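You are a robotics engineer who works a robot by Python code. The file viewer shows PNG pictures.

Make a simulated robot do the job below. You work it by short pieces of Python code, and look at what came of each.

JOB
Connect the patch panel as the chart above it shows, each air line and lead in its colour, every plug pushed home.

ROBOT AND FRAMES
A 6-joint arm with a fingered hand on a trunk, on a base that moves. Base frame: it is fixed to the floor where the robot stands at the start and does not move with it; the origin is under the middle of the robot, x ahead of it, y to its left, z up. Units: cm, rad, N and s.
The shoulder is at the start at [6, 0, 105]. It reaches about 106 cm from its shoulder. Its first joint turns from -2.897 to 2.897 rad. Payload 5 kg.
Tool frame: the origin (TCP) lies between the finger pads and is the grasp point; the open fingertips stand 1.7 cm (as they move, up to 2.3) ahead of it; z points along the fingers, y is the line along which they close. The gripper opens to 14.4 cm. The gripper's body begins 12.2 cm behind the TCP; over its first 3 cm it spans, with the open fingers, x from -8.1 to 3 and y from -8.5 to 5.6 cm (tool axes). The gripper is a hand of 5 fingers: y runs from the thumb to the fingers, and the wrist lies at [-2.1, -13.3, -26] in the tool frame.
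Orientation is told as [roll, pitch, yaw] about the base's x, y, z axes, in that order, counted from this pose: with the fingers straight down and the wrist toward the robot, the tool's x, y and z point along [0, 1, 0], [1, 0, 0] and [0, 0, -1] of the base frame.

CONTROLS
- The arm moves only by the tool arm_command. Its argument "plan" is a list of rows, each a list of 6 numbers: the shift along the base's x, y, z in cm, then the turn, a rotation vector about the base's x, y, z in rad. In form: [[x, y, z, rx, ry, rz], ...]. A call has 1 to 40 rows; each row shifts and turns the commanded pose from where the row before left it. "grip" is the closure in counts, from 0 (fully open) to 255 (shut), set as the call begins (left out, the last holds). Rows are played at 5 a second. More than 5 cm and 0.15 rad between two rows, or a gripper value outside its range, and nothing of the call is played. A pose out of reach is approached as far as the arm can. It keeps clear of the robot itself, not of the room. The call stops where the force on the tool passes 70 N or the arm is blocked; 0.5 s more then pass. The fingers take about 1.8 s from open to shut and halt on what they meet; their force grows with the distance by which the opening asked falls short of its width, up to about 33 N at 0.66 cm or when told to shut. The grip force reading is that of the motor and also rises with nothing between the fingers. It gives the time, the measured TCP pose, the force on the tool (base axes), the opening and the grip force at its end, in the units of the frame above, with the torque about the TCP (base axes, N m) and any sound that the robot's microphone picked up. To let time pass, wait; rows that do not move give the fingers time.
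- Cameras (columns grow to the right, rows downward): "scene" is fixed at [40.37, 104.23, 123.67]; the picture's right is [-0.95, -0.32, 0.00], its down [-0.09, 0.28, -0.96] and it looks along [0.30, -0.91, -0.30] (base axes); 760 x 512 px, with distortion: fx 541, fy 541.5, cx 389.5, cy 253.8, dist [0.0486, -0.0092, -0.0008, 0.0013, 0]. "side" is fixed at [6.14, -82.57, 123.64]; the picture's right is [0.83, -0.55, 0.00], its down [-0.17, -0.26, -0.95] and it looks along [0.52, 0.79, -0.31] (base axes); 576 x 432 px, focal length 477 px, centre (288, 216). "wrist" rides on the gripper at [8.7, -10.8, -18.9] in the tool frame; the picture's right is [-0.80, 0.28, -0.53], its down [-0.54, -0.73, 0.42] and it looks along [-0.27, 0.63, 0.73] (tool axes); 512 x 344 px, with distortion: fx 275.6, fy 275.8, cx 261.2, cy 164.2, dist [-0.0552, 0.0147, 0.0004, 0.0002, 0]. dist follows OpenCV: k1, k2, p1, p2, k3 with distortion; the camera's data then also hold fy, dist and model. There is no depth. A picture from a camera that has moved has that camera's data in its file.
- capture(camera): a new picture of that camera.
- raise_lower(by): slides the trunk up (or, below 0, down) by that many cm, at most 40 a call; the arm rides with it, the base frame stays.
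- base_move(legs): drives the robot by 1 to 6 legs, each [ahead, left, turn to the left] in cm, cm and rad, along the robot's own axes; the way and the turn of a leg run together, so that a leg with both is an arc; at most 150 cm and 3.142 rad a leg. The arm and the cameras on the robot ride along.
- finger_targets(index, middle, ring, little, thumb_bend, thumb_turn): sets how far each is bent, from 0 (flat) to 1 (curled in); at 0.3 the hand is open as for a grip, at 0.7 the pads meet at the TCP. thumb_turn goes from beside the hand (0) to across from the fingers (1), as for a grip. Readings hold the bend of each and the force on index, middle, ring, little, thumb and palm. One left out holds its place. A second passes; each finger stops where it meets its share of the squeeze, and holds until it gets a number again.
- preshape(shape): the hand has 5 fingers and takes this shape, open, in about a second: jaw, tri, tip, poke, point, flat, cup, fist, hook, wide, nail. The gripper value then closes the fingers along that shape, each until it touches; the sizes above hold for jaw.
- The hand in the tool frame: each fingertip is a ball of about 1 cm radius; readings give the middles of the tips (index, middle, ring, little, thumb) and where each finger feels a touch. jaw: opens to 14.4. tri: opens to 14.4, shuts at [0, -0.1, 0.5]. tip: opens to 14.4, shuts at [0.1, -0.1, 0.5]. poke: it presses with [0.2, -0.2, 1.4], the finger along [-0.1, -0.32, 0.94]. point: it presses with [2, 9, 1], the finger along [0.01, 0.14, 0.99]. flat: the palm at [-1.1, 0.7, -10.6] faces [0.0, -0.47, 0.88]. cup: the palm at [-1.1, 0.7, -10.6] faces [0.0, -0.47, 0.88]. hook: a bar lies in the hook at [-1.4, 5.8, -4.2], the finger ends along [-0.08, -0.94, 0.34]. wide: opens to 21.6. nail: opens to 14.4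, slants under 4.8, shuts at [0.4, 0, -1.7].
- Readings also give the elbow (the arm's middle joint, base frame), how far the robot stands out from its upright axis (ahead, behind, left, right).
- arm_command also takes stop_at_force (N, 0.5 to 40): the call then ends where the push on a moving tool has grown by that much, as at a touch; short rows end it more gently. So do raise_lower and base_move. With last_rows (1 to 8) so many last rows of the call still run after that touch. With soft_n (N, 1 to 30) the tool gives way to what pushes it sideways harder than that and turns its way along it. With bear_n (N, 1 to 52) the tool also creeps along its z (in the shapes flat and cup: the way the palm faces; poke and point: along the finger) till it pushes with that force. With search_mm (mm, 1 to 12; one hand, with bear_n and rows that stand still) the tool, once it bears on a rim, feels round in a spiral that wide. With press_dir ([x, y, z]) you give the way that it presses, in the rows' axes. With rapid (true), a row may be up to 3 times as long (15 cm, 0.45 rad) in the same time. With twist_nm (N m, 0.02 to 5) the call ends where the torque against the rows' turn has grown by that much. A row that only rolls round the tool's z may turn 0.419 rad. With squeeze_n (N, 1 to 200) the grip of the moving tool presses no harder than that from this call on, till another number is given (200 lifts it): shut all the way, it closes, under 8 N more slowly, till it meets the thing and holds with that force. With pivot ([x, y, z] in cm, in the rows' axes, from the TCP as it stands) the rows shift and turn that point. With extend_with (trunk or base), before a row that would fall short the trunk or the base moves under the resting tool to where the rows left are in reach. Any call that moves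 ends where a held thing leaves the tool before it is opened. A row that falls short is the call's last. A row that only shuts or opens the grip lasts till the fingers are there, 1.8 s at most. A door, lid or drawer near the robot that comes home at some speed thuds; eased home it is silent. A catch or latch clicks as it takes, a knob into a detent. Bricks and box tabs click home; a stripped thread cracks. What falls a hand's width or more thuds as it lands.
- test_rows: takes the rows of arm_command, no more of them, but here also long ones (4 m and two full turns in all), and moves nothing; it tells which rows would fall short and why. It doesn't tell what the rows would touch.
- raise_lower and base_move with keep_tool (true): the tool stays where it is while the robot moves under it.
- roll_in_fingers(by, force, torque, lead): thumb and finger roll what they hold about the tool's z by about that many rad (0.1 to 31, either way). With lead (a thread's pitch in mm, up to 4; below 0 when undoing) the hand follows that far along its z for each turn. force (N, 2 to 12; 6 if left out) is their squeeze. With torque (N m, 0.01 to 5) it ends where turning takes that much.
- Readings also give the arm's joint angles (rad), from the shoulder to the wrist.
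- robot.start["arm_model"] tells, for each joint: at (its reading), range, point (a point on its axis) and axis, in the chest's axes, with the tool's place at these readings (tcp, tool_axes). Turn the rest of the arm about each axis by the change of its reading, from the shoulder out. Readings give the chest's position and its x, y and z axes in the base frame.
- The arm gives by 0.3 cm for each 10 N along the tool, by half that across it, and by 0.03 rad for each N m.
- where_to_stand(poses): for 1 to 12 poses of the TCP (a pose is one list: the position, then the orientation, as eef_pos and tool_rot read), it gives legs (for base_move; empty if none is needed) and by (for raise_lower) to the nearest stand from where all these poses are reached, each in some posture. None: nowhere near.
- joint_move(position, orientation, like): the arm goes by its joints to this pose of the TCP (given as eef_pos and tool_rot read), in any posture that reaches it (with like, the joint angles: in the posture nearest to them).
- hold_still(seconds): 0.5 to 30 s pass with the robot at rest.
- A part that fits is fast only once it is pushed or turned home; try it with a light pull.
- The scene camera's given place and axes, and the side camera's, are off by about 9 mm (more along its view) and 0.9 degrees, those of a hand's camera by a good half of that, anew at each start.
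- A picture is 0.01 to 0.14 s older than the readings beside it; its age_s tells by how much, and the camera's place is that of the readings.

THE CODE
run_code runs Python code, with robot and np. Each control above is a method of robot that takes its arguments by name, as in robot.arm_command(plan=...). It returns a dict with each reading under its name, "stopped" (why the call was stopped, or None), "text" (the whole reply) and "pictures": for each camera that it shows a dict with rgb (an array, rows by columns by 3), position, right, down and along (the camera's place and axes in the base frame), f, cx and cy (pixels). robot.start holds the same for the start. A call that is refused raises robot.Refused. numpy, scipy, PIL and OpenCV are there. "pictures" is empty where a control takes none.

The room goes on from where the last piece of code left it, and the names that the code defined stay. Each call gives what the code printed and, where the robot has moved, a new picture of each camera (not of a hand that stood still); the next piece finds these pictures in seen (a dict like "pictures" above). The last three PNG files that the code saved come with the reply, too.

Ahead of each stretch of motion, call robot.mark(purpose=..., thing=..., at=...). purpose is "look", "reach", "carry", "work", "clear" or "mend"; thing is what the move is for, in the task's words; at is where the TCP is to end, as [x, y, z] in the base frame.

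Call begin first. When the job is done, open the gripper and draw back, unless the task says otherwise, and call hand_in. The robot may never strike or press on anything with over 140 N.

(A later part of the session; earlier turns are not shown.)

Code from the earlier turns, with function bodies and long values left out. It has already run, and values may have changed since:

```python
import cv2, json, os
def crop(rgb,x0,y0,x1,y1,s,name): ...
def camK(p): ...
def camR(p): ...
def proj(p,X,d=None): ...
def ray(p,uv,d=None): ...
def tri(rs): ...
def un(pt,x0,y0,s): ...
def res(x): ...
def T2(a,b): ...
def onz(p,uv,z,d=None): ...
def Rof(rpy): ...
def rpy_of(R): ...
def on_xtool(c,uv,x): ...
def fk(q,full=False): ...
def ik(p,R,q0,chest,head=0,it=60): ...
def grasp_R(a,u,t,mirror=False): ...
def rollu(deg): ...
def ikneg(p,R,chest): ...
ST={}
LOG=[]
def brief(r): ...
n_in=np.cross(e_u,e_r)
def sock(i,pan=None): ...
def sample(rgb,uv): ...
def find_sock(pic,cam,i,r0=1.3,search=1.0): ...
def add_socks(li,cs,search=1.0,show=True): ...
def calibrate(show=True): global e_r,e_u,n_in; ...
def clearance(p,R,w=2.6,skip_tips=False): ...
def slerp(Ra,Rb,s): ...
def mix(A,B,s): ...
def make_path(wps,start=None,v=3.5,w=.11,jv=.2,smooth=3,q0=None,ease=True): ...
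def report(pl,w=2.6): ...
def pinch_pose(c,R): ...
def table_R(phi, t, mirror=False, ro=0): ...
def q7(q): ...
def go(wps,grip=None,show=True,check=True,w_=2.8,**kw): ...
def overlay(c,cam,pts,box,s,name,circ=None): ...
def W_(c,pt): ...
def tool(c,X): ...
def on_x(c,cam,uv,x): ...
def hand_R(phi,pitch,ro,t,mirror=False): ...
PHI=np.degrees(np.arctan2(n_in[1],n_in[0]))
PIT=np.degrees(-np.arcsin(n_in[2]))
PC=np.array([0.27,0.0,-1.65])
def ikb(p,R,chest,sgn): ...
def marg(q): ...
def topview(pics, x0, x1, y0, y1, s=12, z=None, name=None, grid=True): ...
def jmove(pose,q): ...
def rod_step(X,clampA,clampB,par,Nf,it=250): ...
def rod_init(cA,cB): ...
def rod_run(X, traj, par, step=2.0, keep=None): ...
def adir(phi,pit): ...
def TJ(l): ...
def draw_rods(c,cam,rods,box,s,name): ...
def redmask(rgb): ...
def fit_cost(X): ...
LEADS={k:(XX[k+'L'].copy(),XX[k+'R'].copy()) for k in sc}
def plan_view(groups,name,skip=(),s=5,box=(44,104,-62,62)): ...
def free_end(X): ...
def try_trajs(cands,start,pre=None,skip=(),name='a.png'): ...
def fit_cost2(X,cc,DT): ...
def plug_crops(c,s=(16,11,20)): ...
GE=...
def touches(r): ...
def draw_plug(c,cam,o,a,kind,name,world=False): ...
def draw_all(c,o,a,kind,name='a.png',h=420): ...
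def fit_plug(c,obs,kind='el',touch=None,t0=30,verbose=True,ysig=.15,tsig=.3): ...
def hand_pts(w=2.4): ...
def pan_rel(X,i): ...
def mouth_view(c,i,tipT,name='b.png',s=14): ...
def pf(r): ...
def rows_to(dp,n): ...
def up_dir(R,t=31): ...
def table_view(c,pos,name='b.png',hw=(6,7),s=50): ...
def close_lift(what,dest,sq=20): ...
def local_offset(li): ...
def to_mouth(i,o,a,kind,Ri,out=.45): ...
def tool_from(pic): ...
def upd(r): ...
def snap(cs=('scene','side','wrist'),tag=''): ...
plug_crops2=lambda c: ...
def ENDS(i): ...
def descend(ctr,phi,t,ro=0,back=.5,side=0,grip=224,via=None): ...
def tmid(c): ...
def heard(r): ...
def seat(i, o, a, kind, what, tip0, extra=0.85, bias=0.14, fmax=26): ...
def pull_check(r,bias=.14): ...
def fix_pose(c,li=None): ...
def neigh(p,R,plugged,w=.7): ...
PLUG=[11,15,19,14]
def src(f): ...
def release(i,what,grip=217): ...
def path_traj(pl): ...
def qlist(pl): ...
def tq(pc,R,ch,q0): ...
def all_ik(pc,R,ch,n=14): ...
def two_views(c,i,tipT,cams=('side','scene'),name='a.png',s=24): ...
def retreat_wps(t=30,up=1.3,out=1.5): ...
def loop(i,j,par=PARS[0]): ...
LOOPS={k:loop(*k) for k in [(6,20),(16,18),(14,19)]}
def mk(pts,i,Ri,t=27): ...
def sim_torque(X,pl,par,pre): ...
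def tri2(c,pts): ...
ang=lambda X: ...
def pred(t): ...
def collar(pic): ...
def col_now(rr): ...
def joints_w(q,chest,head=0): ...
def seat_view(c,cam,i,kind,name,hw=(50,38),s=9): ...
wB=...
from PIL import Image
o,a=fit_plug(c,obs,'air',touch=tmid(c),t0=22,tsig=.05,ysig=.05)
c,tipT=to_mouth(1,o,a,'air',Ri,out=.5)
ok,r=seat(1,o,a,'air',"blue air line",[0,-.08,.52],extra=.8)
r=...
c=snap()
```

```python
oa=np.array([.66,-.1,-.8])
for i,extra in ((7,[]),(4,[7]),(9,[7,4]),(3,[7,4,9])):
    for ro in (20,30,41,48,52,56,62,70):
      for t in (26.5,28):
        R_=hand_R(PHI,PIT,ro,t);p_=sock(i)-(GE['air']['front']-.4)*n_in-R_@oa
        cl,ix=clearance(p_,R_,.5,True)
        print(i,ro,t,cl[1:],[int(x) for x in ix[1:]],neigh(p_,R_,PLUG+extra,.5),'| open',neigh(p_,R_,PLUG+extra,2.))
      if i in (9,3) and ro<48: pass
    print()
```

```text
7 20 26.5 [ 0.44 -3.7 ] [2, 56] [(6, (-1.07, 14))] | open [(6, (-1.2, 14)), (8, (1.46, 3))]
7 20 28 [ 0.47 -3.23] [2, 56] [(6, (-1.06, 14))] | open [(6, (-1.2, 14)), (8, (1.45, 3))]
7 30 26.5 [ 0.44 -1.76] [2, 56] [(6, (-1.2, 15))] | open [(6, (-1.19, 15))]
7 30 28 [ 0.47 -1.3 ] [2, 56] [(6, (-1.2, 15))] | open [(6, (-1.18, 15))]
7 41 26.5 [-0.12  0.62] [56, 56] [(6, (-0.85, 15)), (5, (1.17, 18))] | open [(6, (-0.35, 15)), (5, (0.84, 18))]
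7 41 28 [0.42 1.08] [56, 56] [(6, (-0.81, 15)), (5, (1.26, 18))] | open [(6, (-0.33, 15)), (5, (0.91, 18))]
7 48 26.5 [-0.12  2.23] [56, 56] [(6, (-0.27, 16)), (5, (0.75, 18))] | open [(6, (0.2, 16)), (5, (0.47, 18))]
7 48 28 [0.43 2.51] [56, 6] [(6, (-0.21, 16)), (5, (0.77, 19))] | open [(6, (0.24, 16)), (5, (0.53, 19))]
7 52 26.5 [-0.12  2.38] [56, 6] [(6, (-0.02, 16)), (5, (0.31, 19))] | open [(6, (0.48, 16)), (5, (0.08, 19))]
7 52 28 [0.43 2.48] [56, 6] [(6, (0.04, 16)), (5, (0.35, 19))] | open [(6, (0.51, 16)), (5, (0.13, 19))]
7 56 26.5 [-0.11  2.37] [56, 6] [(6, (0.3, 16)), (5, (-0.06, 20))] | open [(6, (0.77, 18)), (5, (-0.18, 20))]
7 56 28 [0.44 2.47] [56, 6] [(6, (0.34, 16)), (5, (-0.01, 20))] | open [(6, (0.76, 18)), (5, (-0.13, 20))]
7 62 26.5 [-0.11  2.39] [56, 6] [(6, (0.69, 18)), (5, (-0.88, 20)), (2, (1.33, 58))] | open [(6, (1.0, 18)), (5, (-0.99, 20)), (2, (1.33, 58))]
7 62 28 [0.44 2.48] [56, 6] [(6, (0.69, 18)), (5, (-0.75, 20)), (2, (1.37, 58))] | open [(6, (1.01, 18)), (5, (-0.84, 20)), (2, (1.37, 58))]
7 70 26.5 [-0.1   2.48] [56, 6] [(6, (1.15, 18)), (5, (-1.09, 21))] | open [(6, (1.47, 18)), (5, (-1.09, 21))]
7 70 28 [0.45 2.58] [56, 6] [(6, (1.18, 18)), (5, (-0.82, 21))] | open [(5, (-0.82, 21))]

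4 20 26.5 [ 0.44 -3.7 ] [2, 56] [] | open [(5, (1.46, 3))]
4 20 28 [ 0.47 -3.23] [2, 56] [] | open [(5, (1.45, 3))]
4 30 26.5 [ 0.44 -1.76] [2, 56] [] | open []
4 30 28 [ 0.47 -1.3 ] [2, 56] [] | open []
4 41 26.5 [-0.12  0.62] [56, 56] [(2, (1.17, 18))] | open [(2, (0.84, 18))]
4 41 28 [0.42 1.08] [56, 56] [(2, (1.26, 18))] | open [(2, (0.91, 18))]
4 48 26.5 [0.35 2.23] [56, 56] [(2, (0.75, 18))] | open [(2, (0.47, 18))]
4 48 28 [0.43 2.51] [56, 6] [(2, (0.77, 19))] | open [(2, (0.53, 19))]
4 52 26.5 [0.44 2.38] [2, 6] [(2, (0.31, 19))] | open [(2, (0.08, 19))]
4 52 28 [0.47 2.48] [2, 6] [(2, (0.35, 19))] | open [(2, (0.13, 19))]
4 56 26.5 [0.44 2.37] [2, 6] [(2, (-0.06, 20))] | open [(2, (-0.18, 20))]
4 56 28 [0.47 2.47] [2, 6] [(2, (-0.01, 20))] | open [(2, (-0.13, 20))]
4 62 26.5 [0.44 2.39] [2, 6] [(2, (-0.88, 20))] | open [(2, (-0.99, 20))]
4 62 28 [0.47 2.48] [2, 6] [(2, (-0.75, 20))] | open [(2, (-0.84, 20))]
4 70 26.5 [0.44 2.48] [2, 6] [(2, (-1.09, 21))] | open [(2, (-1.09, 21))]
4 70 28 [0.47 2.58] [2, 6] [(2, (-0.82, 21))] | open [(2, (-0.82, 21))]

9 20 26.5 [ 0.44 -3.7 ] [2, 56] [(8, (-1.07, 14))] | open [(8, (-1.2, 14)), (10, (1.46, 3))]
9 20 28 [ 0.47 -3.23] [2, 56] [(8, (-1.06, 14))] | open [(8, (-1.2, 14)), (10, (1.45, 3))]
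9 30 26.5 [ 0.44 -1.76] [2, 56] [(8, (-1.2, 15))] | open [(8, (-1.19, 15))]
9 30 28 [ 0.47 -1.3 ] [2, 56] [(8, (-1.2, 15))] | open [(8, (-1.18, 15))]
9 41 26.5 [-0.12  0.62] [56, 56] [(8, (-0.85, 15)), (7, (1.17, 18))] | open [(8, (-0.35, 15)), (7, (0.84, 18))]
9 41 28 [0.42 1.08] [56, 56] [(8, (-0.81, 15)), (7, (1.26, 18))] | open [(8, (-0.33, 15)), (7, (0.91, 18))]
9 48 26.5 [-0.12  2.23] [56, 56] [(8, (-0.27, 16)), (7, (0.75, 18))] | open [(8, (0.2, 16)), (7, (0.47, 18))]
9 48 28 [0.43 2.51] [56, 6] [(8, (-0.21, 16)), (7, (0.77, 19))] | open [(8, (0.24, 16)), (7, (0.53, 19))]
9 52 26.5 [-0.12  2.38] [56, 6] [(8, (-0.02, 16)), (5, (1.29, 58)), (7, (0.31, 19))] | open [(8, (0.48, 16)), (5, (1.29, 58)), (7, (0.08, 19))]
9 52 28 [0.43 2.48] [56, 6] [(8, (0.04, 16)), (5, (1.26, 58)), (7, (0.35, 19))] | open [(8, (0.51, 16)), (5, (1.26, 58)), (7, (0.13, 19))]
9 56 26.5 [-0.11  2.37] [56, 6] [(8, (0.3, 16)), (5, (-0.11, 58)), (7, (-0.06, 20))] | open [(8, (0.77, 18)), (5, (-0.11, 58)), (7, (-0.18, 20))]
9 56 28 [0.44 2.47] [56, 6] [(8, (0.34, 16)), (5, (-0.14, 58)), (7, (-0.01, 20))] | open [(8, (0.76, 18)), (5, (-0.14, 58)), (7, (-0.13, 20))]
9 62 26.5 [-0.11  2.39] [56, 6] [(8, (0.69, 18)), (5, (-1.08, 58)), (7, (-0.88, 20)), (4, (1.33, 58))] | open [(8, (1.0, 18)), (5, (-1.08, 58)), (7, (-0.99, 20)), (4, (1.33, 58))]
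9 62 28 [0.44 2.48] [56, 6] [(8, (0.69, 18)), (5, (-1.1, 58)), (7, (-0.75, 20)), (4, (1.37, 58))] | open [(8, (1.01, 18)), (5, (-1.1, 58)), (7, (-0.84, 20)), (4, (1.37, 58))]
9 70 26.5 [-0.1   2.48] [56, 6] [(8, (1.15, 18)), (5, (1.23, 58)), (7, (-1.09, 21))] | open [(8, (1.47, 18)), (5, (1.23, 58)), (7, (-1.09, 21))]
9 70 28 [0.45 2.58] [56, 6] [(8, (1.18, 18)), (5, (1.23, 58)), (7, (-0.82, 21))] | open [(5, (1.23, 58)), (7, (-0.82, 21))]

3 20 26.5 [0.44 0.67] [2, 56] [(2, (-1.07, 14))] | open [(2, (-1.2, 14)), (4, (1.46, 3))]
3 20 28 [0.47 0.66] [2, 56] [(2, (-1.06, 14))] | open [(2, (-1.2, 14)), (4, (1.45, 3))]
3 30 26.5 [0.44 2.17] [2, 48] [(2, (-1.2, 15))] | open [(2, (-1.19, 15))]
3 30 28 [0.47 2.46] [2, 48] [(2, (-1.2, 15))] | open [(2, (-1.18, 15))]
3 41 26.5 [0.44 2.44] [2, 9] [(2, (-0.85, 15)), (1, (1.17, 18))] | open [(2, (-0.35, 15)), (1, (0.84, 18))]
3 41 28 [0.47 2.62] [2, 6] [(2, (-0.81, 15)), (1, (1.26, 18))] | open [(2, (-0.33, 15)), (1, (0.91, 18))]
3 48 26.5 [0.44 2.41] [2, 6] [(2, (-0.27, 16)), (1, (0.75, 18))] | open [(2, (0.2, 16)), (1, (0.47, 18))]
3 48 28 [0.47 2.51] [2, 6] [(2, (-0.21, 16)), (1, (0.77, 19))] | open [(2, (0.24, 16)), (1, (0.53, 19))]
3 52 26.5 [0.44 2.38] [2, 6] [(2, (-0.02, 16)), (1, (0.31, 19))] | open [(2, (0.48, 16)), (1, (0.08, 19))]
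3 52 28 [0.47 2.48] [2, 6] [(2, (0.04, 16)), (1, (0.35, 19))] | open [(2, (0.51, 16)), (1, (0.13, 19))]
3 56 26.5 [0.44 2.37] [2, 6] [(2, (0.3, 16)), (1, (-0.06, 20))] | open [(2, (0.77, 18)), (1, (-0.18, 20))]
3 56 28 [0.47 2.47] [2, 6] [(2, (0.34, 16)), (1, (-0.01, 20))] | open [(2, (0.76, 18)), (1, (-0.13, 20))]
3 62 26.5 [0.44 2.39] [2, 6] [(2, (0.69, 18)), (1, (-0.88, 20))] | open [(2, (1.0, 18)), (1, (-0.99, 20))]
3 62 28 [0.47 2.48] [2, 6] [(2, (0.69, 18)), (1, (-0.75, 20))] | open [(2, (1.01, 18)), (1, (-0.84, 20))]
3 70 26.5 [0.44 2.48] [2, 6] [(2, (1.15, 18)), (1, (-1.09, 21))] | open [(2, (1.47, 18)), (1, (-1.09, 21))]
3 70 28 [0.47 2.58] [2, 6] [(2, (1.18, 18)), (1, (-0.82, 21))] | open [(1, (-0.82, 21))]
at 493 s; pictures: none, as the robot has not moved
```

```python
def plan_from(pc0,R0_,pts,i,Ri,ch,q0,t=27,v=3.3):
    old=ST['chest'];ST['chest']=np.array(ch,float)
    try: pl=make_path(mk(pts,i,Ri,t),start=pinch_pose(pc0,R0_),q0=np.array(q0),v=v)
    finally: ST['chest']=old
    return pl
CH=[11.5,27,106]
R7=hand_R(PHI,PIT,53,28);R4=hand_R(PHI,PIT,41,27.5)
cL,cR=np.array([57.67,13.65,82.67]),np.array([56.49,-35.17,82.67])
XR4=rod_init(cR,cL)
s0=[(cR,-90,0),(cR+[0,0,2.1],-90,0)]
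cand=[
 [((57,-34,93),(-85,5,3)),((60,-24,106),(-60,20,15)),((68,-5,113),(-35,28,32)),((82,17,109),(-6,33,50))],
 [((57,-34,93),(-85,5,3)),((62,-27,104),(-60,20,15)),((73,-8,109),(-30,28,35)),((82,17,108),(-5,33,51))],
 [((56,-33,95),(-85,10,3)),((56,-20,112),(-60,30,15)),((66,2,120),(-30,35,32)),((81,17,110),(-5,35,50))],
 [((57,-34,92),(-85,5,3)),((60,-20,100),(-60,15,15)),((68,0,106),(-30,25,35)),((81,17,108),(-5,33,51))],
]
pls=[plan_from(cR+[0,.5,2.7],table_R(-90,26.5),cd,7,R7,CH,[.76,1.06,1,-1.26,1.68,2.29]) for cd in cand]
for pl in pls:report(pl,1)
try_trajs([s0+path_traj(pl)+ENDS(7)[1:] for pl in pls],XR4,skip=[k for k in LEADS if k!='B1'])
```

```text
rows 25 ikerr 0.0000 clear(table,panel,chart) [2.37 3.99 5.57] 
 qmin [-0.27  0.44  0.94 -1.98  1.72  1.22] qmax [ 0.75  1.06  1.53 -1.28  2.    2.23] end [-0.27  0.71  1.45 -1.98  1.72  1.34]
rows 25 ikerr 0.0001 clear(table,panel,chart) [2.37 3.99 5.57] 
 qmin [-0.27  0.51  0.93 -1.98  1.72  1.29] qmax [ 0.75  1.06  1.55 -1.28  1.97  2.23] end [-0.27  0.71  1.45 -1.98  1.72  1.34]
rows 28 ikerr 0.0000 clear(table,panel,chart) [2.37 3.99 5.57] 
 qmin [-0.27  0.33  0.94 -1.98  1.72  0.94] qmax [ 0.75  1.06  1.54 -1.28  2.21  2.23] end [-0.27  0.71  1.45 -1.98  1.72  1.34]
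rows 24 ikerr 0.0000 clear(table,panel,chart) [2.37 3.99 5.57] 
 qmin [-0.27  0.43  0.95 -1.98  1.72  1.31] qmax [ 0.75  1.06  1.68 -1.28  1.9   2.23] end [-0.27  0.71  1.45 -1.98  1.72  1.34]
[ 56.26  12.31  82.7  153.69] [ 57.23  12.86  82.77 146.92] [ 56.24  12.27  82.68 154.06] 
[ 56.11  12.13  82.7  146.47] [ 56.19  12.33  82.77 145.43] [ 56.2   12.13  82.68 147.55] 
[ 57.69  12.4   82.71 158.82] [ 58.46  13.04  82.77 144.66] [  57.35   11.66   82.68 -171.87] 
[ 56.61  13.44  82.7  140.03] [ 56.86  13.61  82.77 140.22] [ 56.62  13.52  82.68 139.59]
at 493 s; pictures: a.png
```

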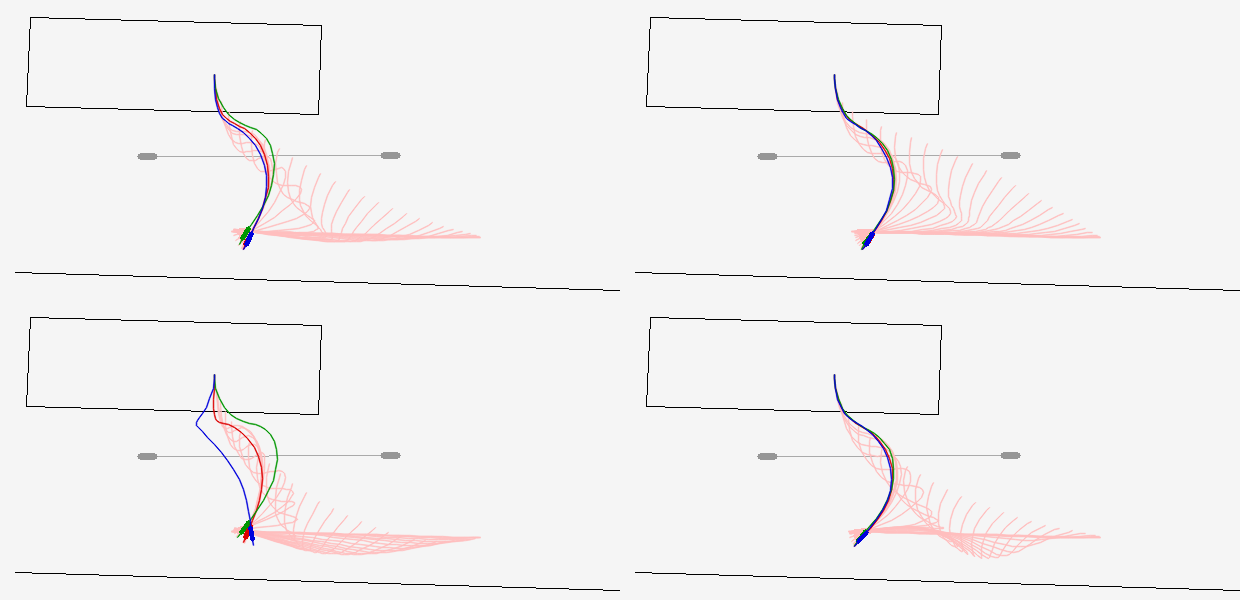

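```python
for ch in ([11,27,106],[11,30,106]):
  for phi in (90,110,130,145,160,175):
    Rg=table_R(phi,26.5,ro=-2)
    print(ch,phi,[q for q in all_ik(np.array([57,13,83.3]),Rg,ch,20)])
for k,X in LOOPS.items():print(k,X[np.argmin(X[:,0])],X[np.argmin(X[:,2])])
```

```text
[11, 27, 106] 90 [array([ 0.78,  0.32,  2.3 ,  1.01,  0.9 , -1.9 ]), array([ 0.78,  0.32,  2.3 , -1.66, -0.9 ,  1.71])]
[11, 27, 106] 110 [array([ 0.75,  0.44,  2.11, -1.86, -1.12,  1.77]), array([ 0.75,  0.44,  2.11,  0.67,  1.12, -1.98])]
[11, 27, 106] 130 [array([ 0.69,  0.55,  1.92,  0.39,  1.34, -2.11]), array([ 0.69,  0.55,  1.92, -1.99, -1.34,  1.79])]
[11, 27, 106] 145 [array([ 0.63,  0.62,  1.8 ,  0.21,  1.5 , -2.23]), array([ 0.63,  0.62,  1.8 , -2.07, -1.5 ,  1.78])]
[11, 27, 106] 160 [array([ 0.56,  0.68,  1.69,  0.03,  1.64, -2.38]), array([ 0.56,  0.68,  1.69, -2.13, -1.64,  1.75])]
[11, 27, 106] 175 [array([ 0.49,  0.73,  1.61, -2.19, -1.77,  1.7 ]), array([ 0.49,  0.73,  1.61, -0.14,  1.77, -2.54])]
[11, 30, 106] 90 [array([ 0.83,  0.36,  2.24,  0.94,  0.94, -1.89]), array([ 0.83,  0.36,  2.24, -1.71, -0.94,  1.74])]
[11, 30, 106] 110 [array([ 0.8 ,  0.48,  2.04,  0.61,  1.16, -1.98]), array([ 0.8 ,  0.48,  2.04, -1.89, -1.16,  1.79])]
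[11, 30, 106] 130 [array([ 0.74,  0.59,  1.85, -2.01, -1.39,  1.81]), array([ 0.74,  0.59,  1.85,  0.34,  1.39, -2.13])]
[11, 30, 106] 145 [array([ 0.68,  0.66,  1.73,  0.15,  1.55, -2.26]), array([ 0.68,  0.66,  1.73, -2.08, -1.55,  1.79])]
[11, 30, 106] 160 [array([ 0.61,  0.72,  1.62, -0.02,  1.7 , -2.41]), array([ 0.61,  0.72,  1.62, -2.13, -1.7 ,  1.76])]
[11, 30, 106] 175 [array([ 0.53,  0.76,  1.54, -0.2 ,  1.82, -2.58]), array([ 0.53,  0.76,  1.54, -2.2 , -1.82,  1.7 ])]
(6, 20) [71.86 12.28 88.66] [84.87  2.4  88.1 ]
(16, 18) [66.71 19.63 82.21] [66.71 19.63 82.21]
(14, 19) [69.99 22.35 84.44] [69.99 22.35 84.44]
at 493 s; pictures: none, as the robot has not moved
```

```python
release(1,"blue air line plug in socket 1",221)
tgt=np.array([56.5,-34.6,83.32]);Rg=table_R(-90,26.5,ro=-1)
robot.mark(purpose="reach",thing="blue air line for 4-7, right plug",at=[float(x) for x in pinch_pose(tgt,Rg)[0]])
r=go(retreat_wps(t=26.5,up=1.1,out=1.8)+[pinch_pose((80,51.5,109),hand_R(-8,31,35,27))],w_=2)
r=upd(robot.base_move(legs=[[1.3,-17.3,0]]));brief(r);print(ST['chest'],ST['head'])
wps=[pinch_pose((72,14,110),hand_R(-30,25,22,28)),pinch_pose((59,-26,100),hand_R(-75,10,5,27)),pinch_pose(tgt+[0,0,7],Rg),pinch_pose(tgt+[0,0,1.6],Rg)]
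pl=make_path(wps,v=4);report(pl,2)
```

```text
open 1.87 [0.1, 0.0, 0.0, 0.0, 0.0, 0.0] [0.4, 0.2, 0.1]
rows 6 ikerr 0.0001 clear(table,panel,chart) [14.7   0.67  2.55] 
 qmin [-0.48  0.71  0.62 -1.98  2.14  0.79] qmax [-0.43  1.14  1.11 -1.9   2.29  0.98] end [-0.46  0.71  1.11 -1.9   2.29  0.98]
test: every row is in reach
fingertips at the last pose, as now bent (base frame): [[80.4, 49.9, 110.0], [78.7, 54.6, 113.7], [76.4, 55.4, 114.7], [74.8, 55.6, 115.8], [79.5, 53.5, 108.2]]
t 496.3 p [79.52, 50.73, 107.73] rot [-0.16, -0.513, -1.362] F [0.0, -0.5, 1.3] w 2.04 ff [0.1, 0.1, 0.0, 0.1, 0.0, 0.1] stop None
   > joints allow a turn about the tool's z of: [0.349, -3.142]
   miss [-0.07  0.17  0.11] [ 0.12 -0.1   0.24] q [-0.46  0.71  1.11 -1.9   2.29  0.98]
t 498.2 p [80.93, 33.37, 107.8] rot [-0.163, -0.512, -1.361] F [-0.1, -0.4, 0.0] w 2.05 ff [0.0, 0.0, 0.0, 0.0, 0.1, 0.0] stop None
[ 12.15  28.02 105.94] -0.0016999983623361729
rows 22 ikerr 0.0001 clear(table,panel,chart) [ 1.89 11.59  6.97] 
 qmin [-0.46  0.42  0.96 -1.91  1.7   0.97] qmax [ 0.77  1.06  1.51 -1.26  2.3   2.25] end [ 0.77  1.06  0.96 -1.26  1.7   2.25]
at 498 s; pictures: scene, wrist, side
```

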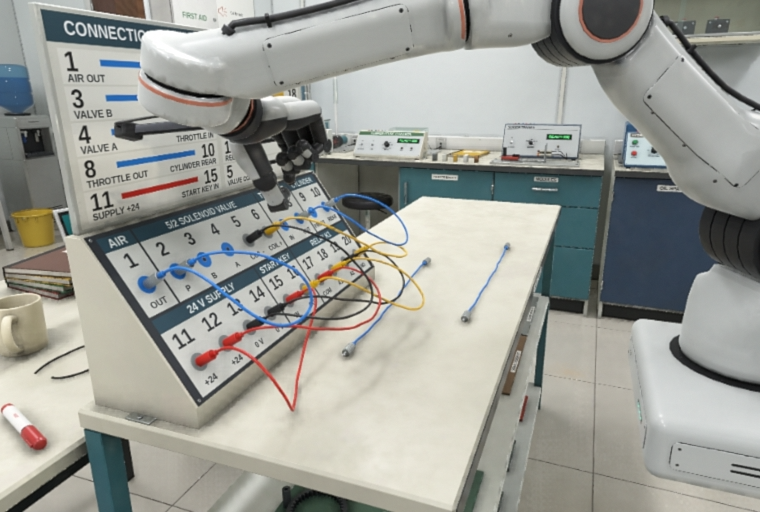

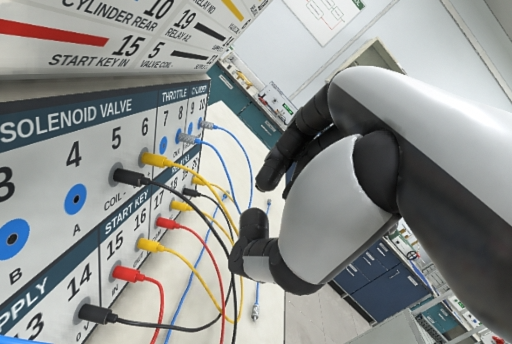

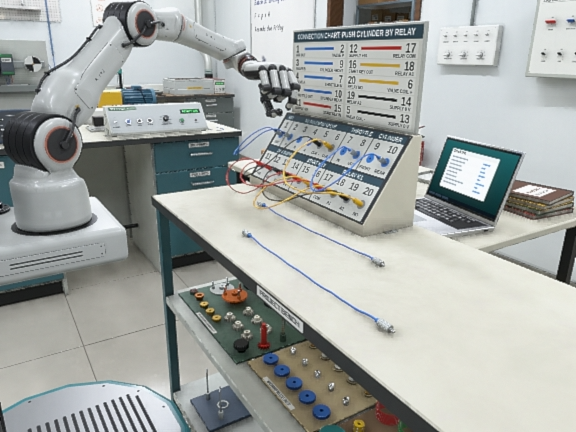

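```python
c=snap();add_socks(len(LOG)-1,['wrist']);fix_pose(c)
r=go(wps,v=4,w_=2)
c=snap();table_view(c,tgt)
```

```text
114 wrist 4:(-0.19,0.07,r1.25) 5:(-0.25,0.07,r1.26) 6:(-0.29,0.07,r1.28) 7:(-0.38,0.07,r1.25) 8:(-0.43,0.06,r1.27) 9:(-0.41,0.18,r1.20) 10:(-0.44,0.08,r1.29) 14:(-0.20,0.21,r1.24) 15:(-0.27,0.19,r1.29) 16:(-0.31,0.19,r1.29) 17:(-0.41,0.22,r1.27) 18:(-0.44,0.21,r1.29) 20:(-0.54,0.31,r1.31)
pose fix [0.03 0.05 0.13] [ 0.02  0.04 -0.02] cost 4.8 n 13
rows 22 ikerr 0.0001 clear(table,panel,chart) [ 1.89 11.71  7.03] 
 qmin [-0.46  0.42  0.96 -1.91  1.7   0.97] qmax [ 0.77  1.06  1.51 -1.26  2.3   2.25] end [ 0.77  1.06  0.96 -1.26  1.7   2.25]
test: every row is in reach
fingertips at the last pose, as now bent (base frame): [[54.4, -34.8, 84.9], [56.9, -31.0, 88.8], [57.4, -28.4, 88.9], [57.5, -26.6, 89.0], [58.6, -34.6, 85.1]]
t 503.7 p [56.47, -35.16, 83.31] rot [0.465, 0.016, -3.138] F [-0.5, 0.1, -0.9] w 2.05 ff [0.0, 0.1, 0.0, 0.1, 0.0, 0.0] stop None
   > joints allow a turn about the tool's z of: [1.396, -2.094]
   miss [ 0.04 -0.02  0.08] [-0.13  0.03  0.22] q [ 0.76  1.04  0.98 -1.26  1.69  2.26]
at 504 s; pictures: scene, wrist, side, b.png
```

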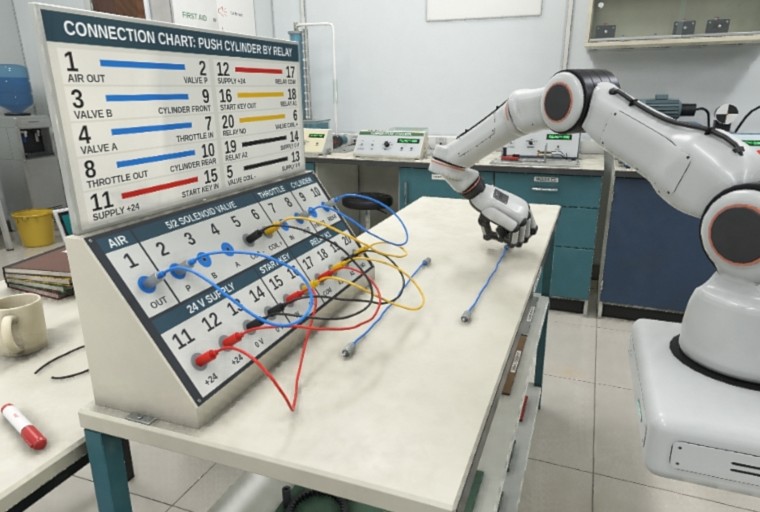

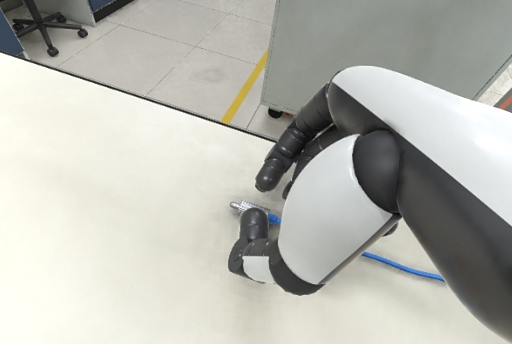

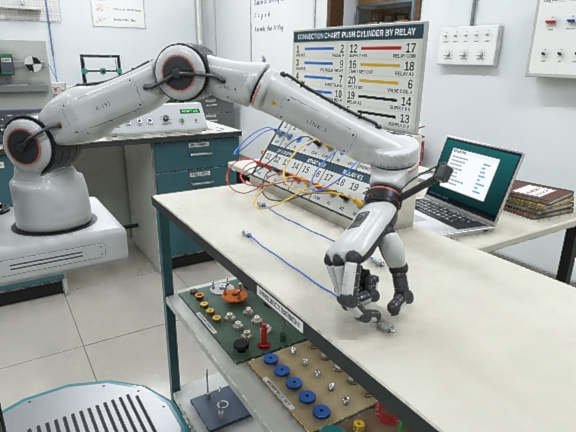

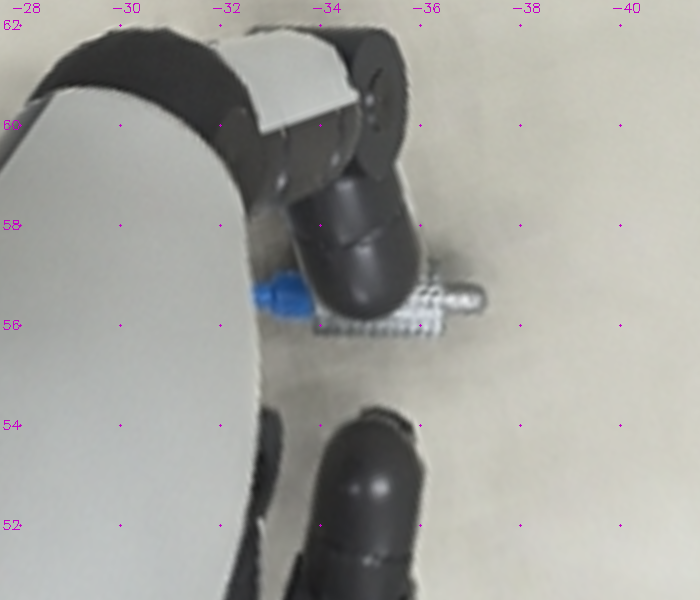

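```python
r=descend([56.56,-35.12],-90.5,26.5,ro=-1,back=.58,grip=None)
if W_(ST,PC)[2]<83.38 and not r['stopped']:
    print(close_lift("blue air line to socket 7",sock(7)))
c=snap();plug_crops(c)
```

```text
down [ 0.04 -0.03 -0.01] [0.3, 0.8, 0.2] [0.1, 0.0, 0.0, 0.0, 0.0, 0.0] None
bear [ 56.69 -34.65  83.  ] [0.4, 0.0, 4.1] [0.8, 0.0, 0.0, 0.0, 3.1, 0.0] [[-0.2, 1.37, -0.71], None, None, None, [-0.16, -1.23, -0.72]]
shut 1.06 [5.5, 0.0, 0.0, 0.0, 4.1, 0.0] [[0.2, 0.87, -1.33], None, None, None, [0.18, -0.81, -1.58]] [ 56.56 -34.54  83.07]
lift 0.74 [5.9, 0.1, 0.0, 0.0, 6.1, 0.0] [[0.41, 0.6, -1.4], None, None, None, [0.26, -0.65, -1.43]] None
True
{'scene': (479, 216, 16), 'wrist': (204, 164, 11), 'side': (368, 301, 20)}
at 508 s; pictures: scene, wrist, side, a.png, b.png, c.png
```

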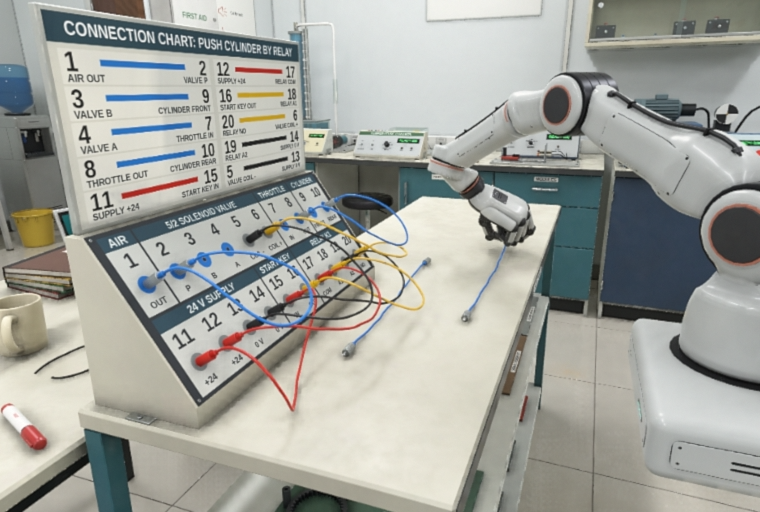

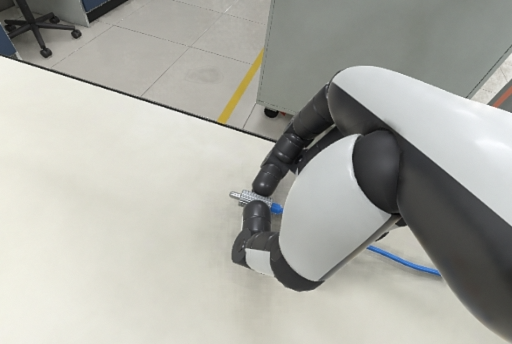

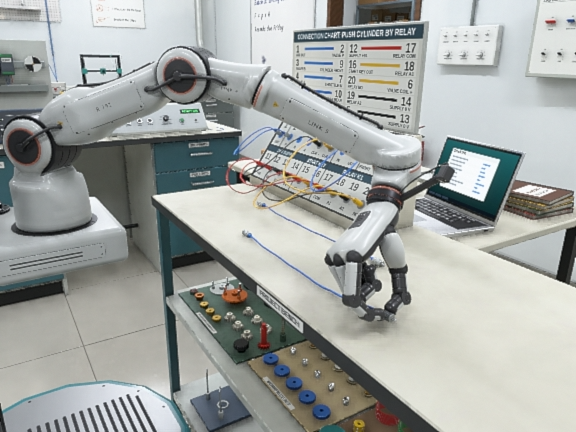

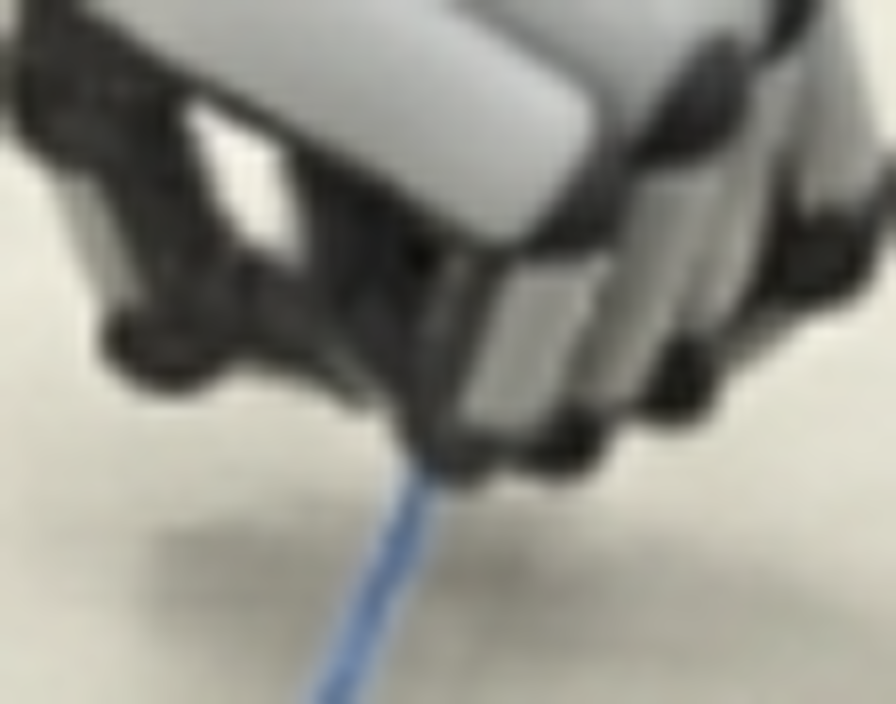

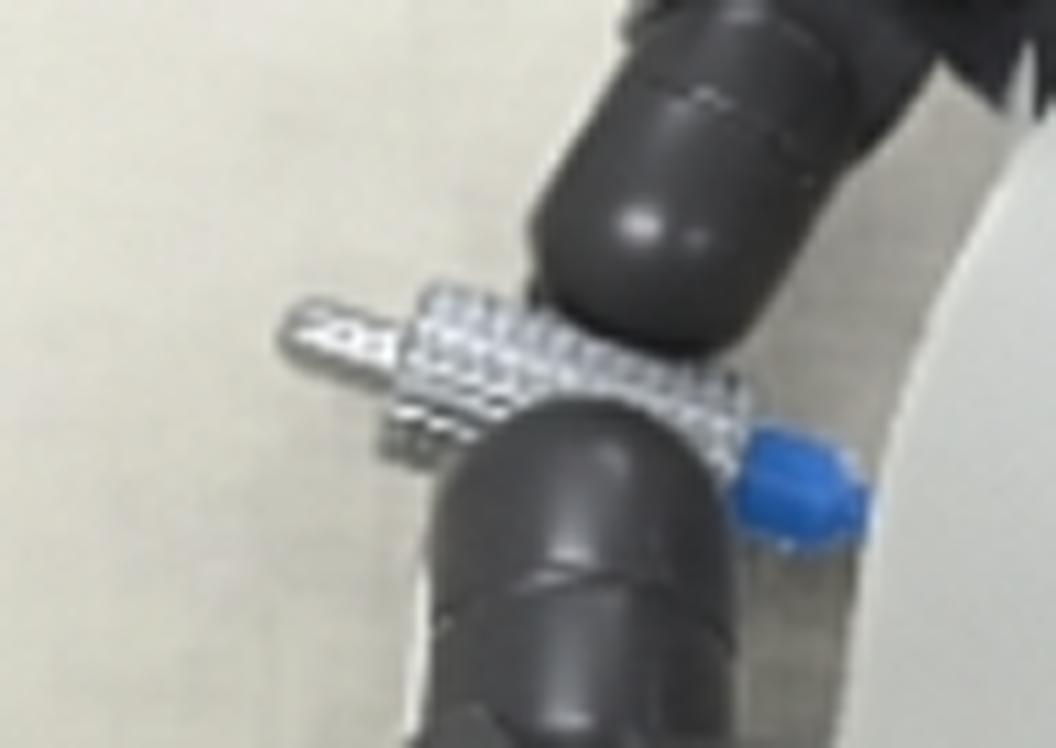

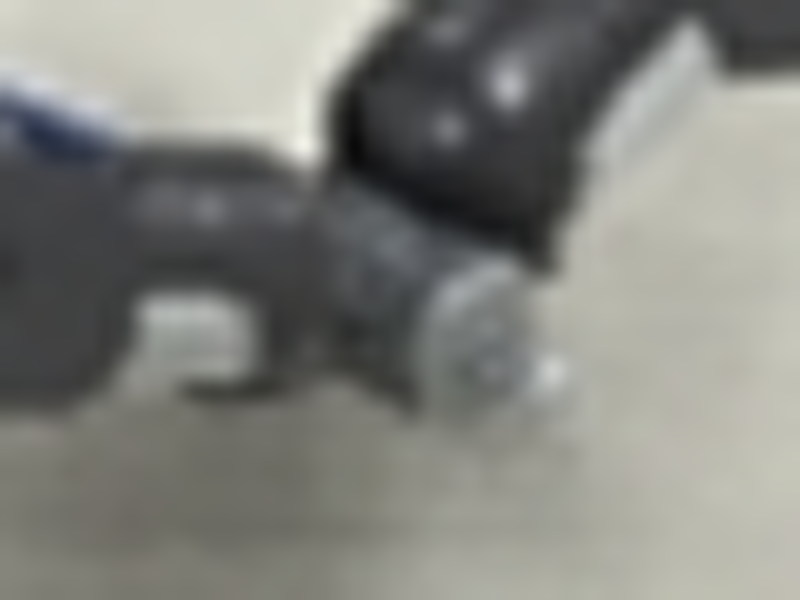

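```python
Ri=R7
wps=mk([((57,-34,93),(-85,5,3)),((61,-22,103),(-60,18,15)),((69,-2,109),(-32,27,34)),((81,17,109),(-5,33,51))],7,Ri,t=27.5)
r=go(wps,v=3.3,w_=1)
c=snap();add_socks(len(LOG)-1,['wrist']);fix_pose(c);plug_crops(c);print(c['touch'])
```

```text
rows 25 ikerr 0.0000 clear(table,panel,chart) [1.82 3.99 5.57] 
 qmin [-0.26  0.42  0.93 -1.99  1.71  1.31] qmax [ 0.76  1.07  1.63 -1.26  1.91  2.24] end [-0.26  0.69  1.48 -1.99  1.71  1.35]
test: every row is in reach
fingertips at the last pose, as now bent (base frame): [[87.8, 18.5, 102.6], [85.1, 23.7, 106.8], [82.8, 23.7, 107.9], [81.2, 23.7, 108.7], [86.3, 20.3, 101.0]]
t 514.4 p [86.8, 17.97, 100.91] rot [-0.375, -0.708, -0.948] F [-0.4, -0.2, 0.7] w 0.4 ff [9.1, 0.0, 0.0, 0.0, 8.8, 0.0] stop None
   > touch: [[0.35, 0.48, -1.16], -, -, -, [0.34, -0.61, -1.2]]
   > joints allow a turn about the tool's z of: [1.047, -2.967]
   miss [0.06 0.12 0.35] [ 0.16  0.19 -0.18] q [-0.26  0.68  1.48 -1.98  1.71  1.35]
117 wrist 5:(-0.05,0.09,r1.28)
no fix
{'scene': (272, 189, 16), 'wrist': (204, 164, 11), 'side': (312, 127, 20)}
[[0.35, 0.48, -1.16], None, None, None, [0.34, -0.61, -1.2]]
at 514 s; pictures: scene, wrist, side, a.png, b.png, c.png
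```

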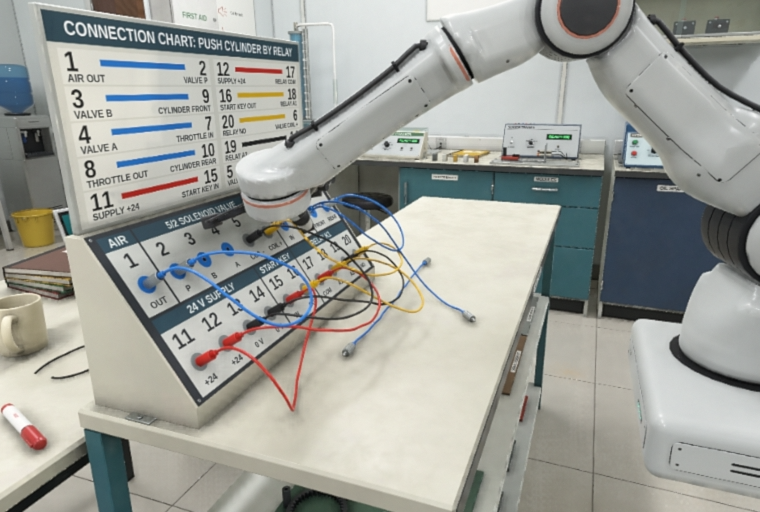

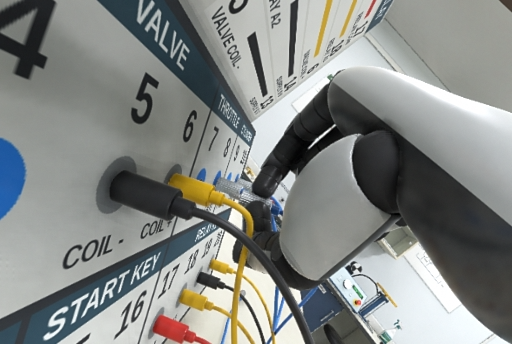

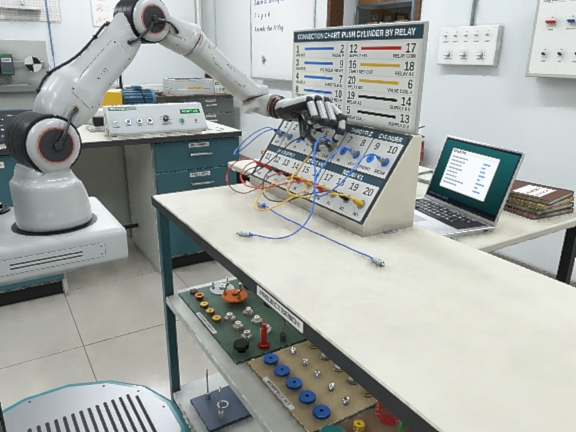

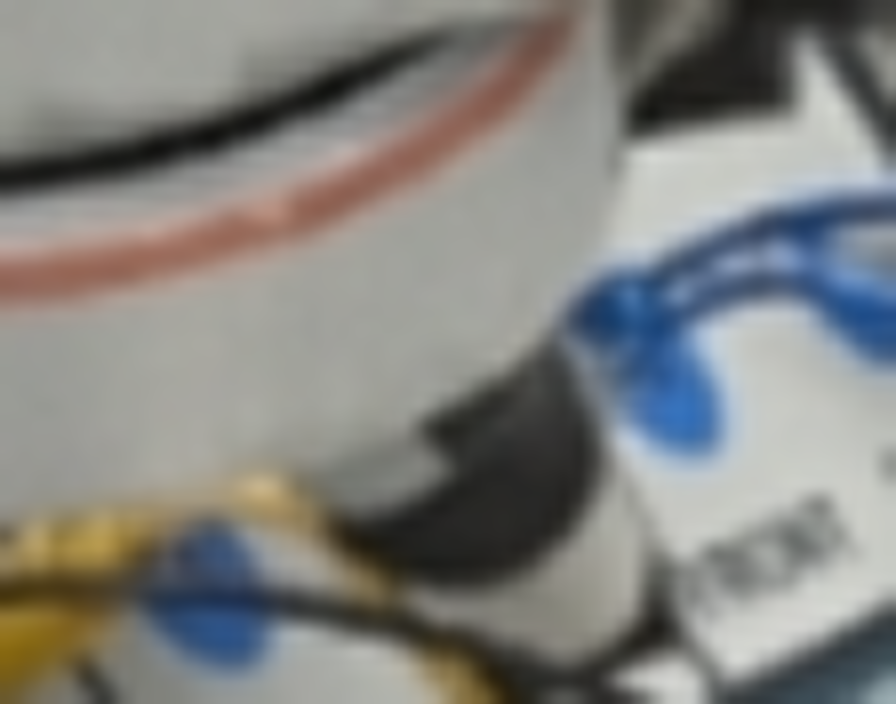

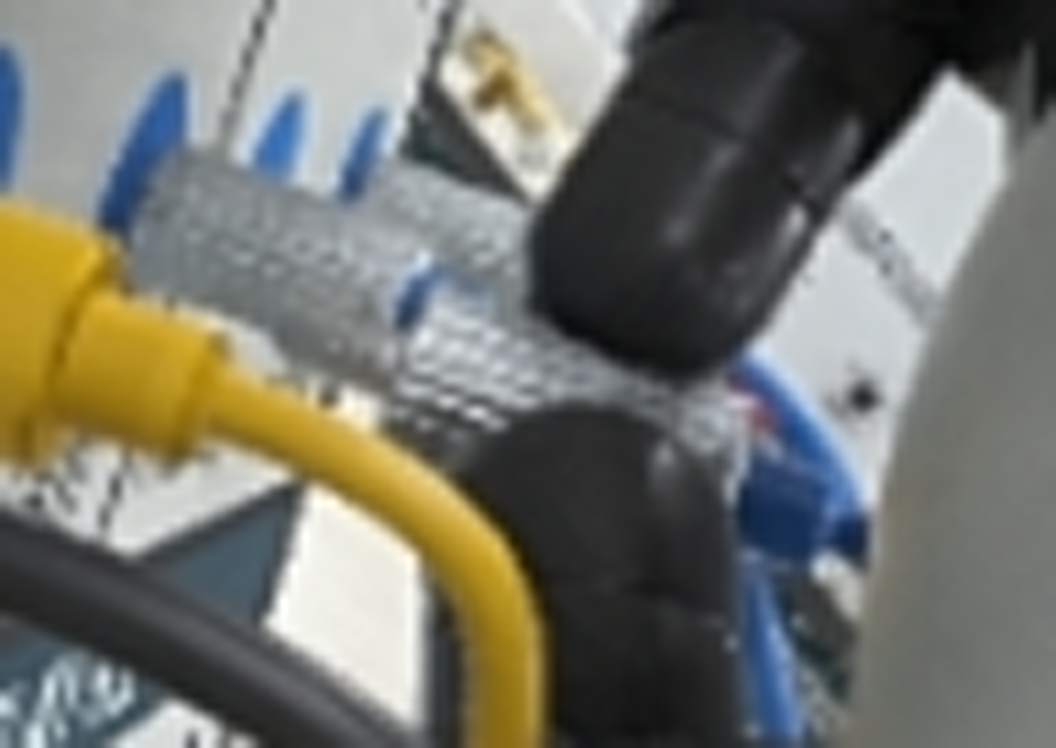

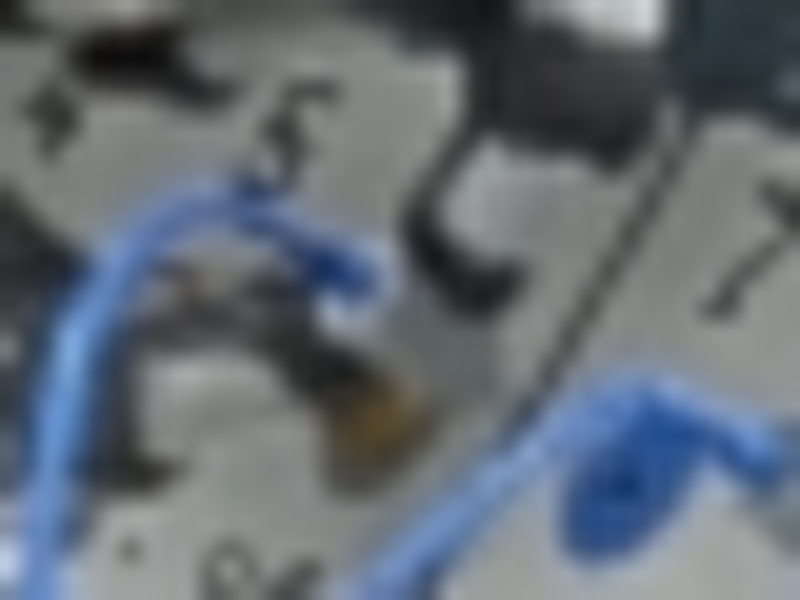

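```python
def avg(cam,n=8):return np.mean([robot.capture(camera=cam)['pictures'][cam]['rgb'].astype(float) for _ in range(n)],0)
c=snap()
for cam in ('wrist','side'):c[cam]['rgb']=avg(cam).round().astype(np.uint8)
plug_crops(c)
im=cv2.resize(c['wrist']['rgb'][164:232,204:300],None,fx=11,fy=11,interpolation=cv2.INTER_CUBIC).astype(float)
Image.fromarray(np.clip((im-70)*2.2,0,255).astype(np.uint8)).save('b.png')
overlay(c,'wrist',[sock(i) for i in (4,5,6,7,8,9,10,16,17,18,19,20)],(80,140,260,344),5,'a.png')
print(pan_rel(c['wrist']['position'],7))
```

```text
{'scene': (272, 189, 16), 'wrist': (204, 164, 11), 'side': (312, 127, 20)}
[-21.82   3.34   5.87]
at 514 s; pictures: c.png, b.png, a.png
```

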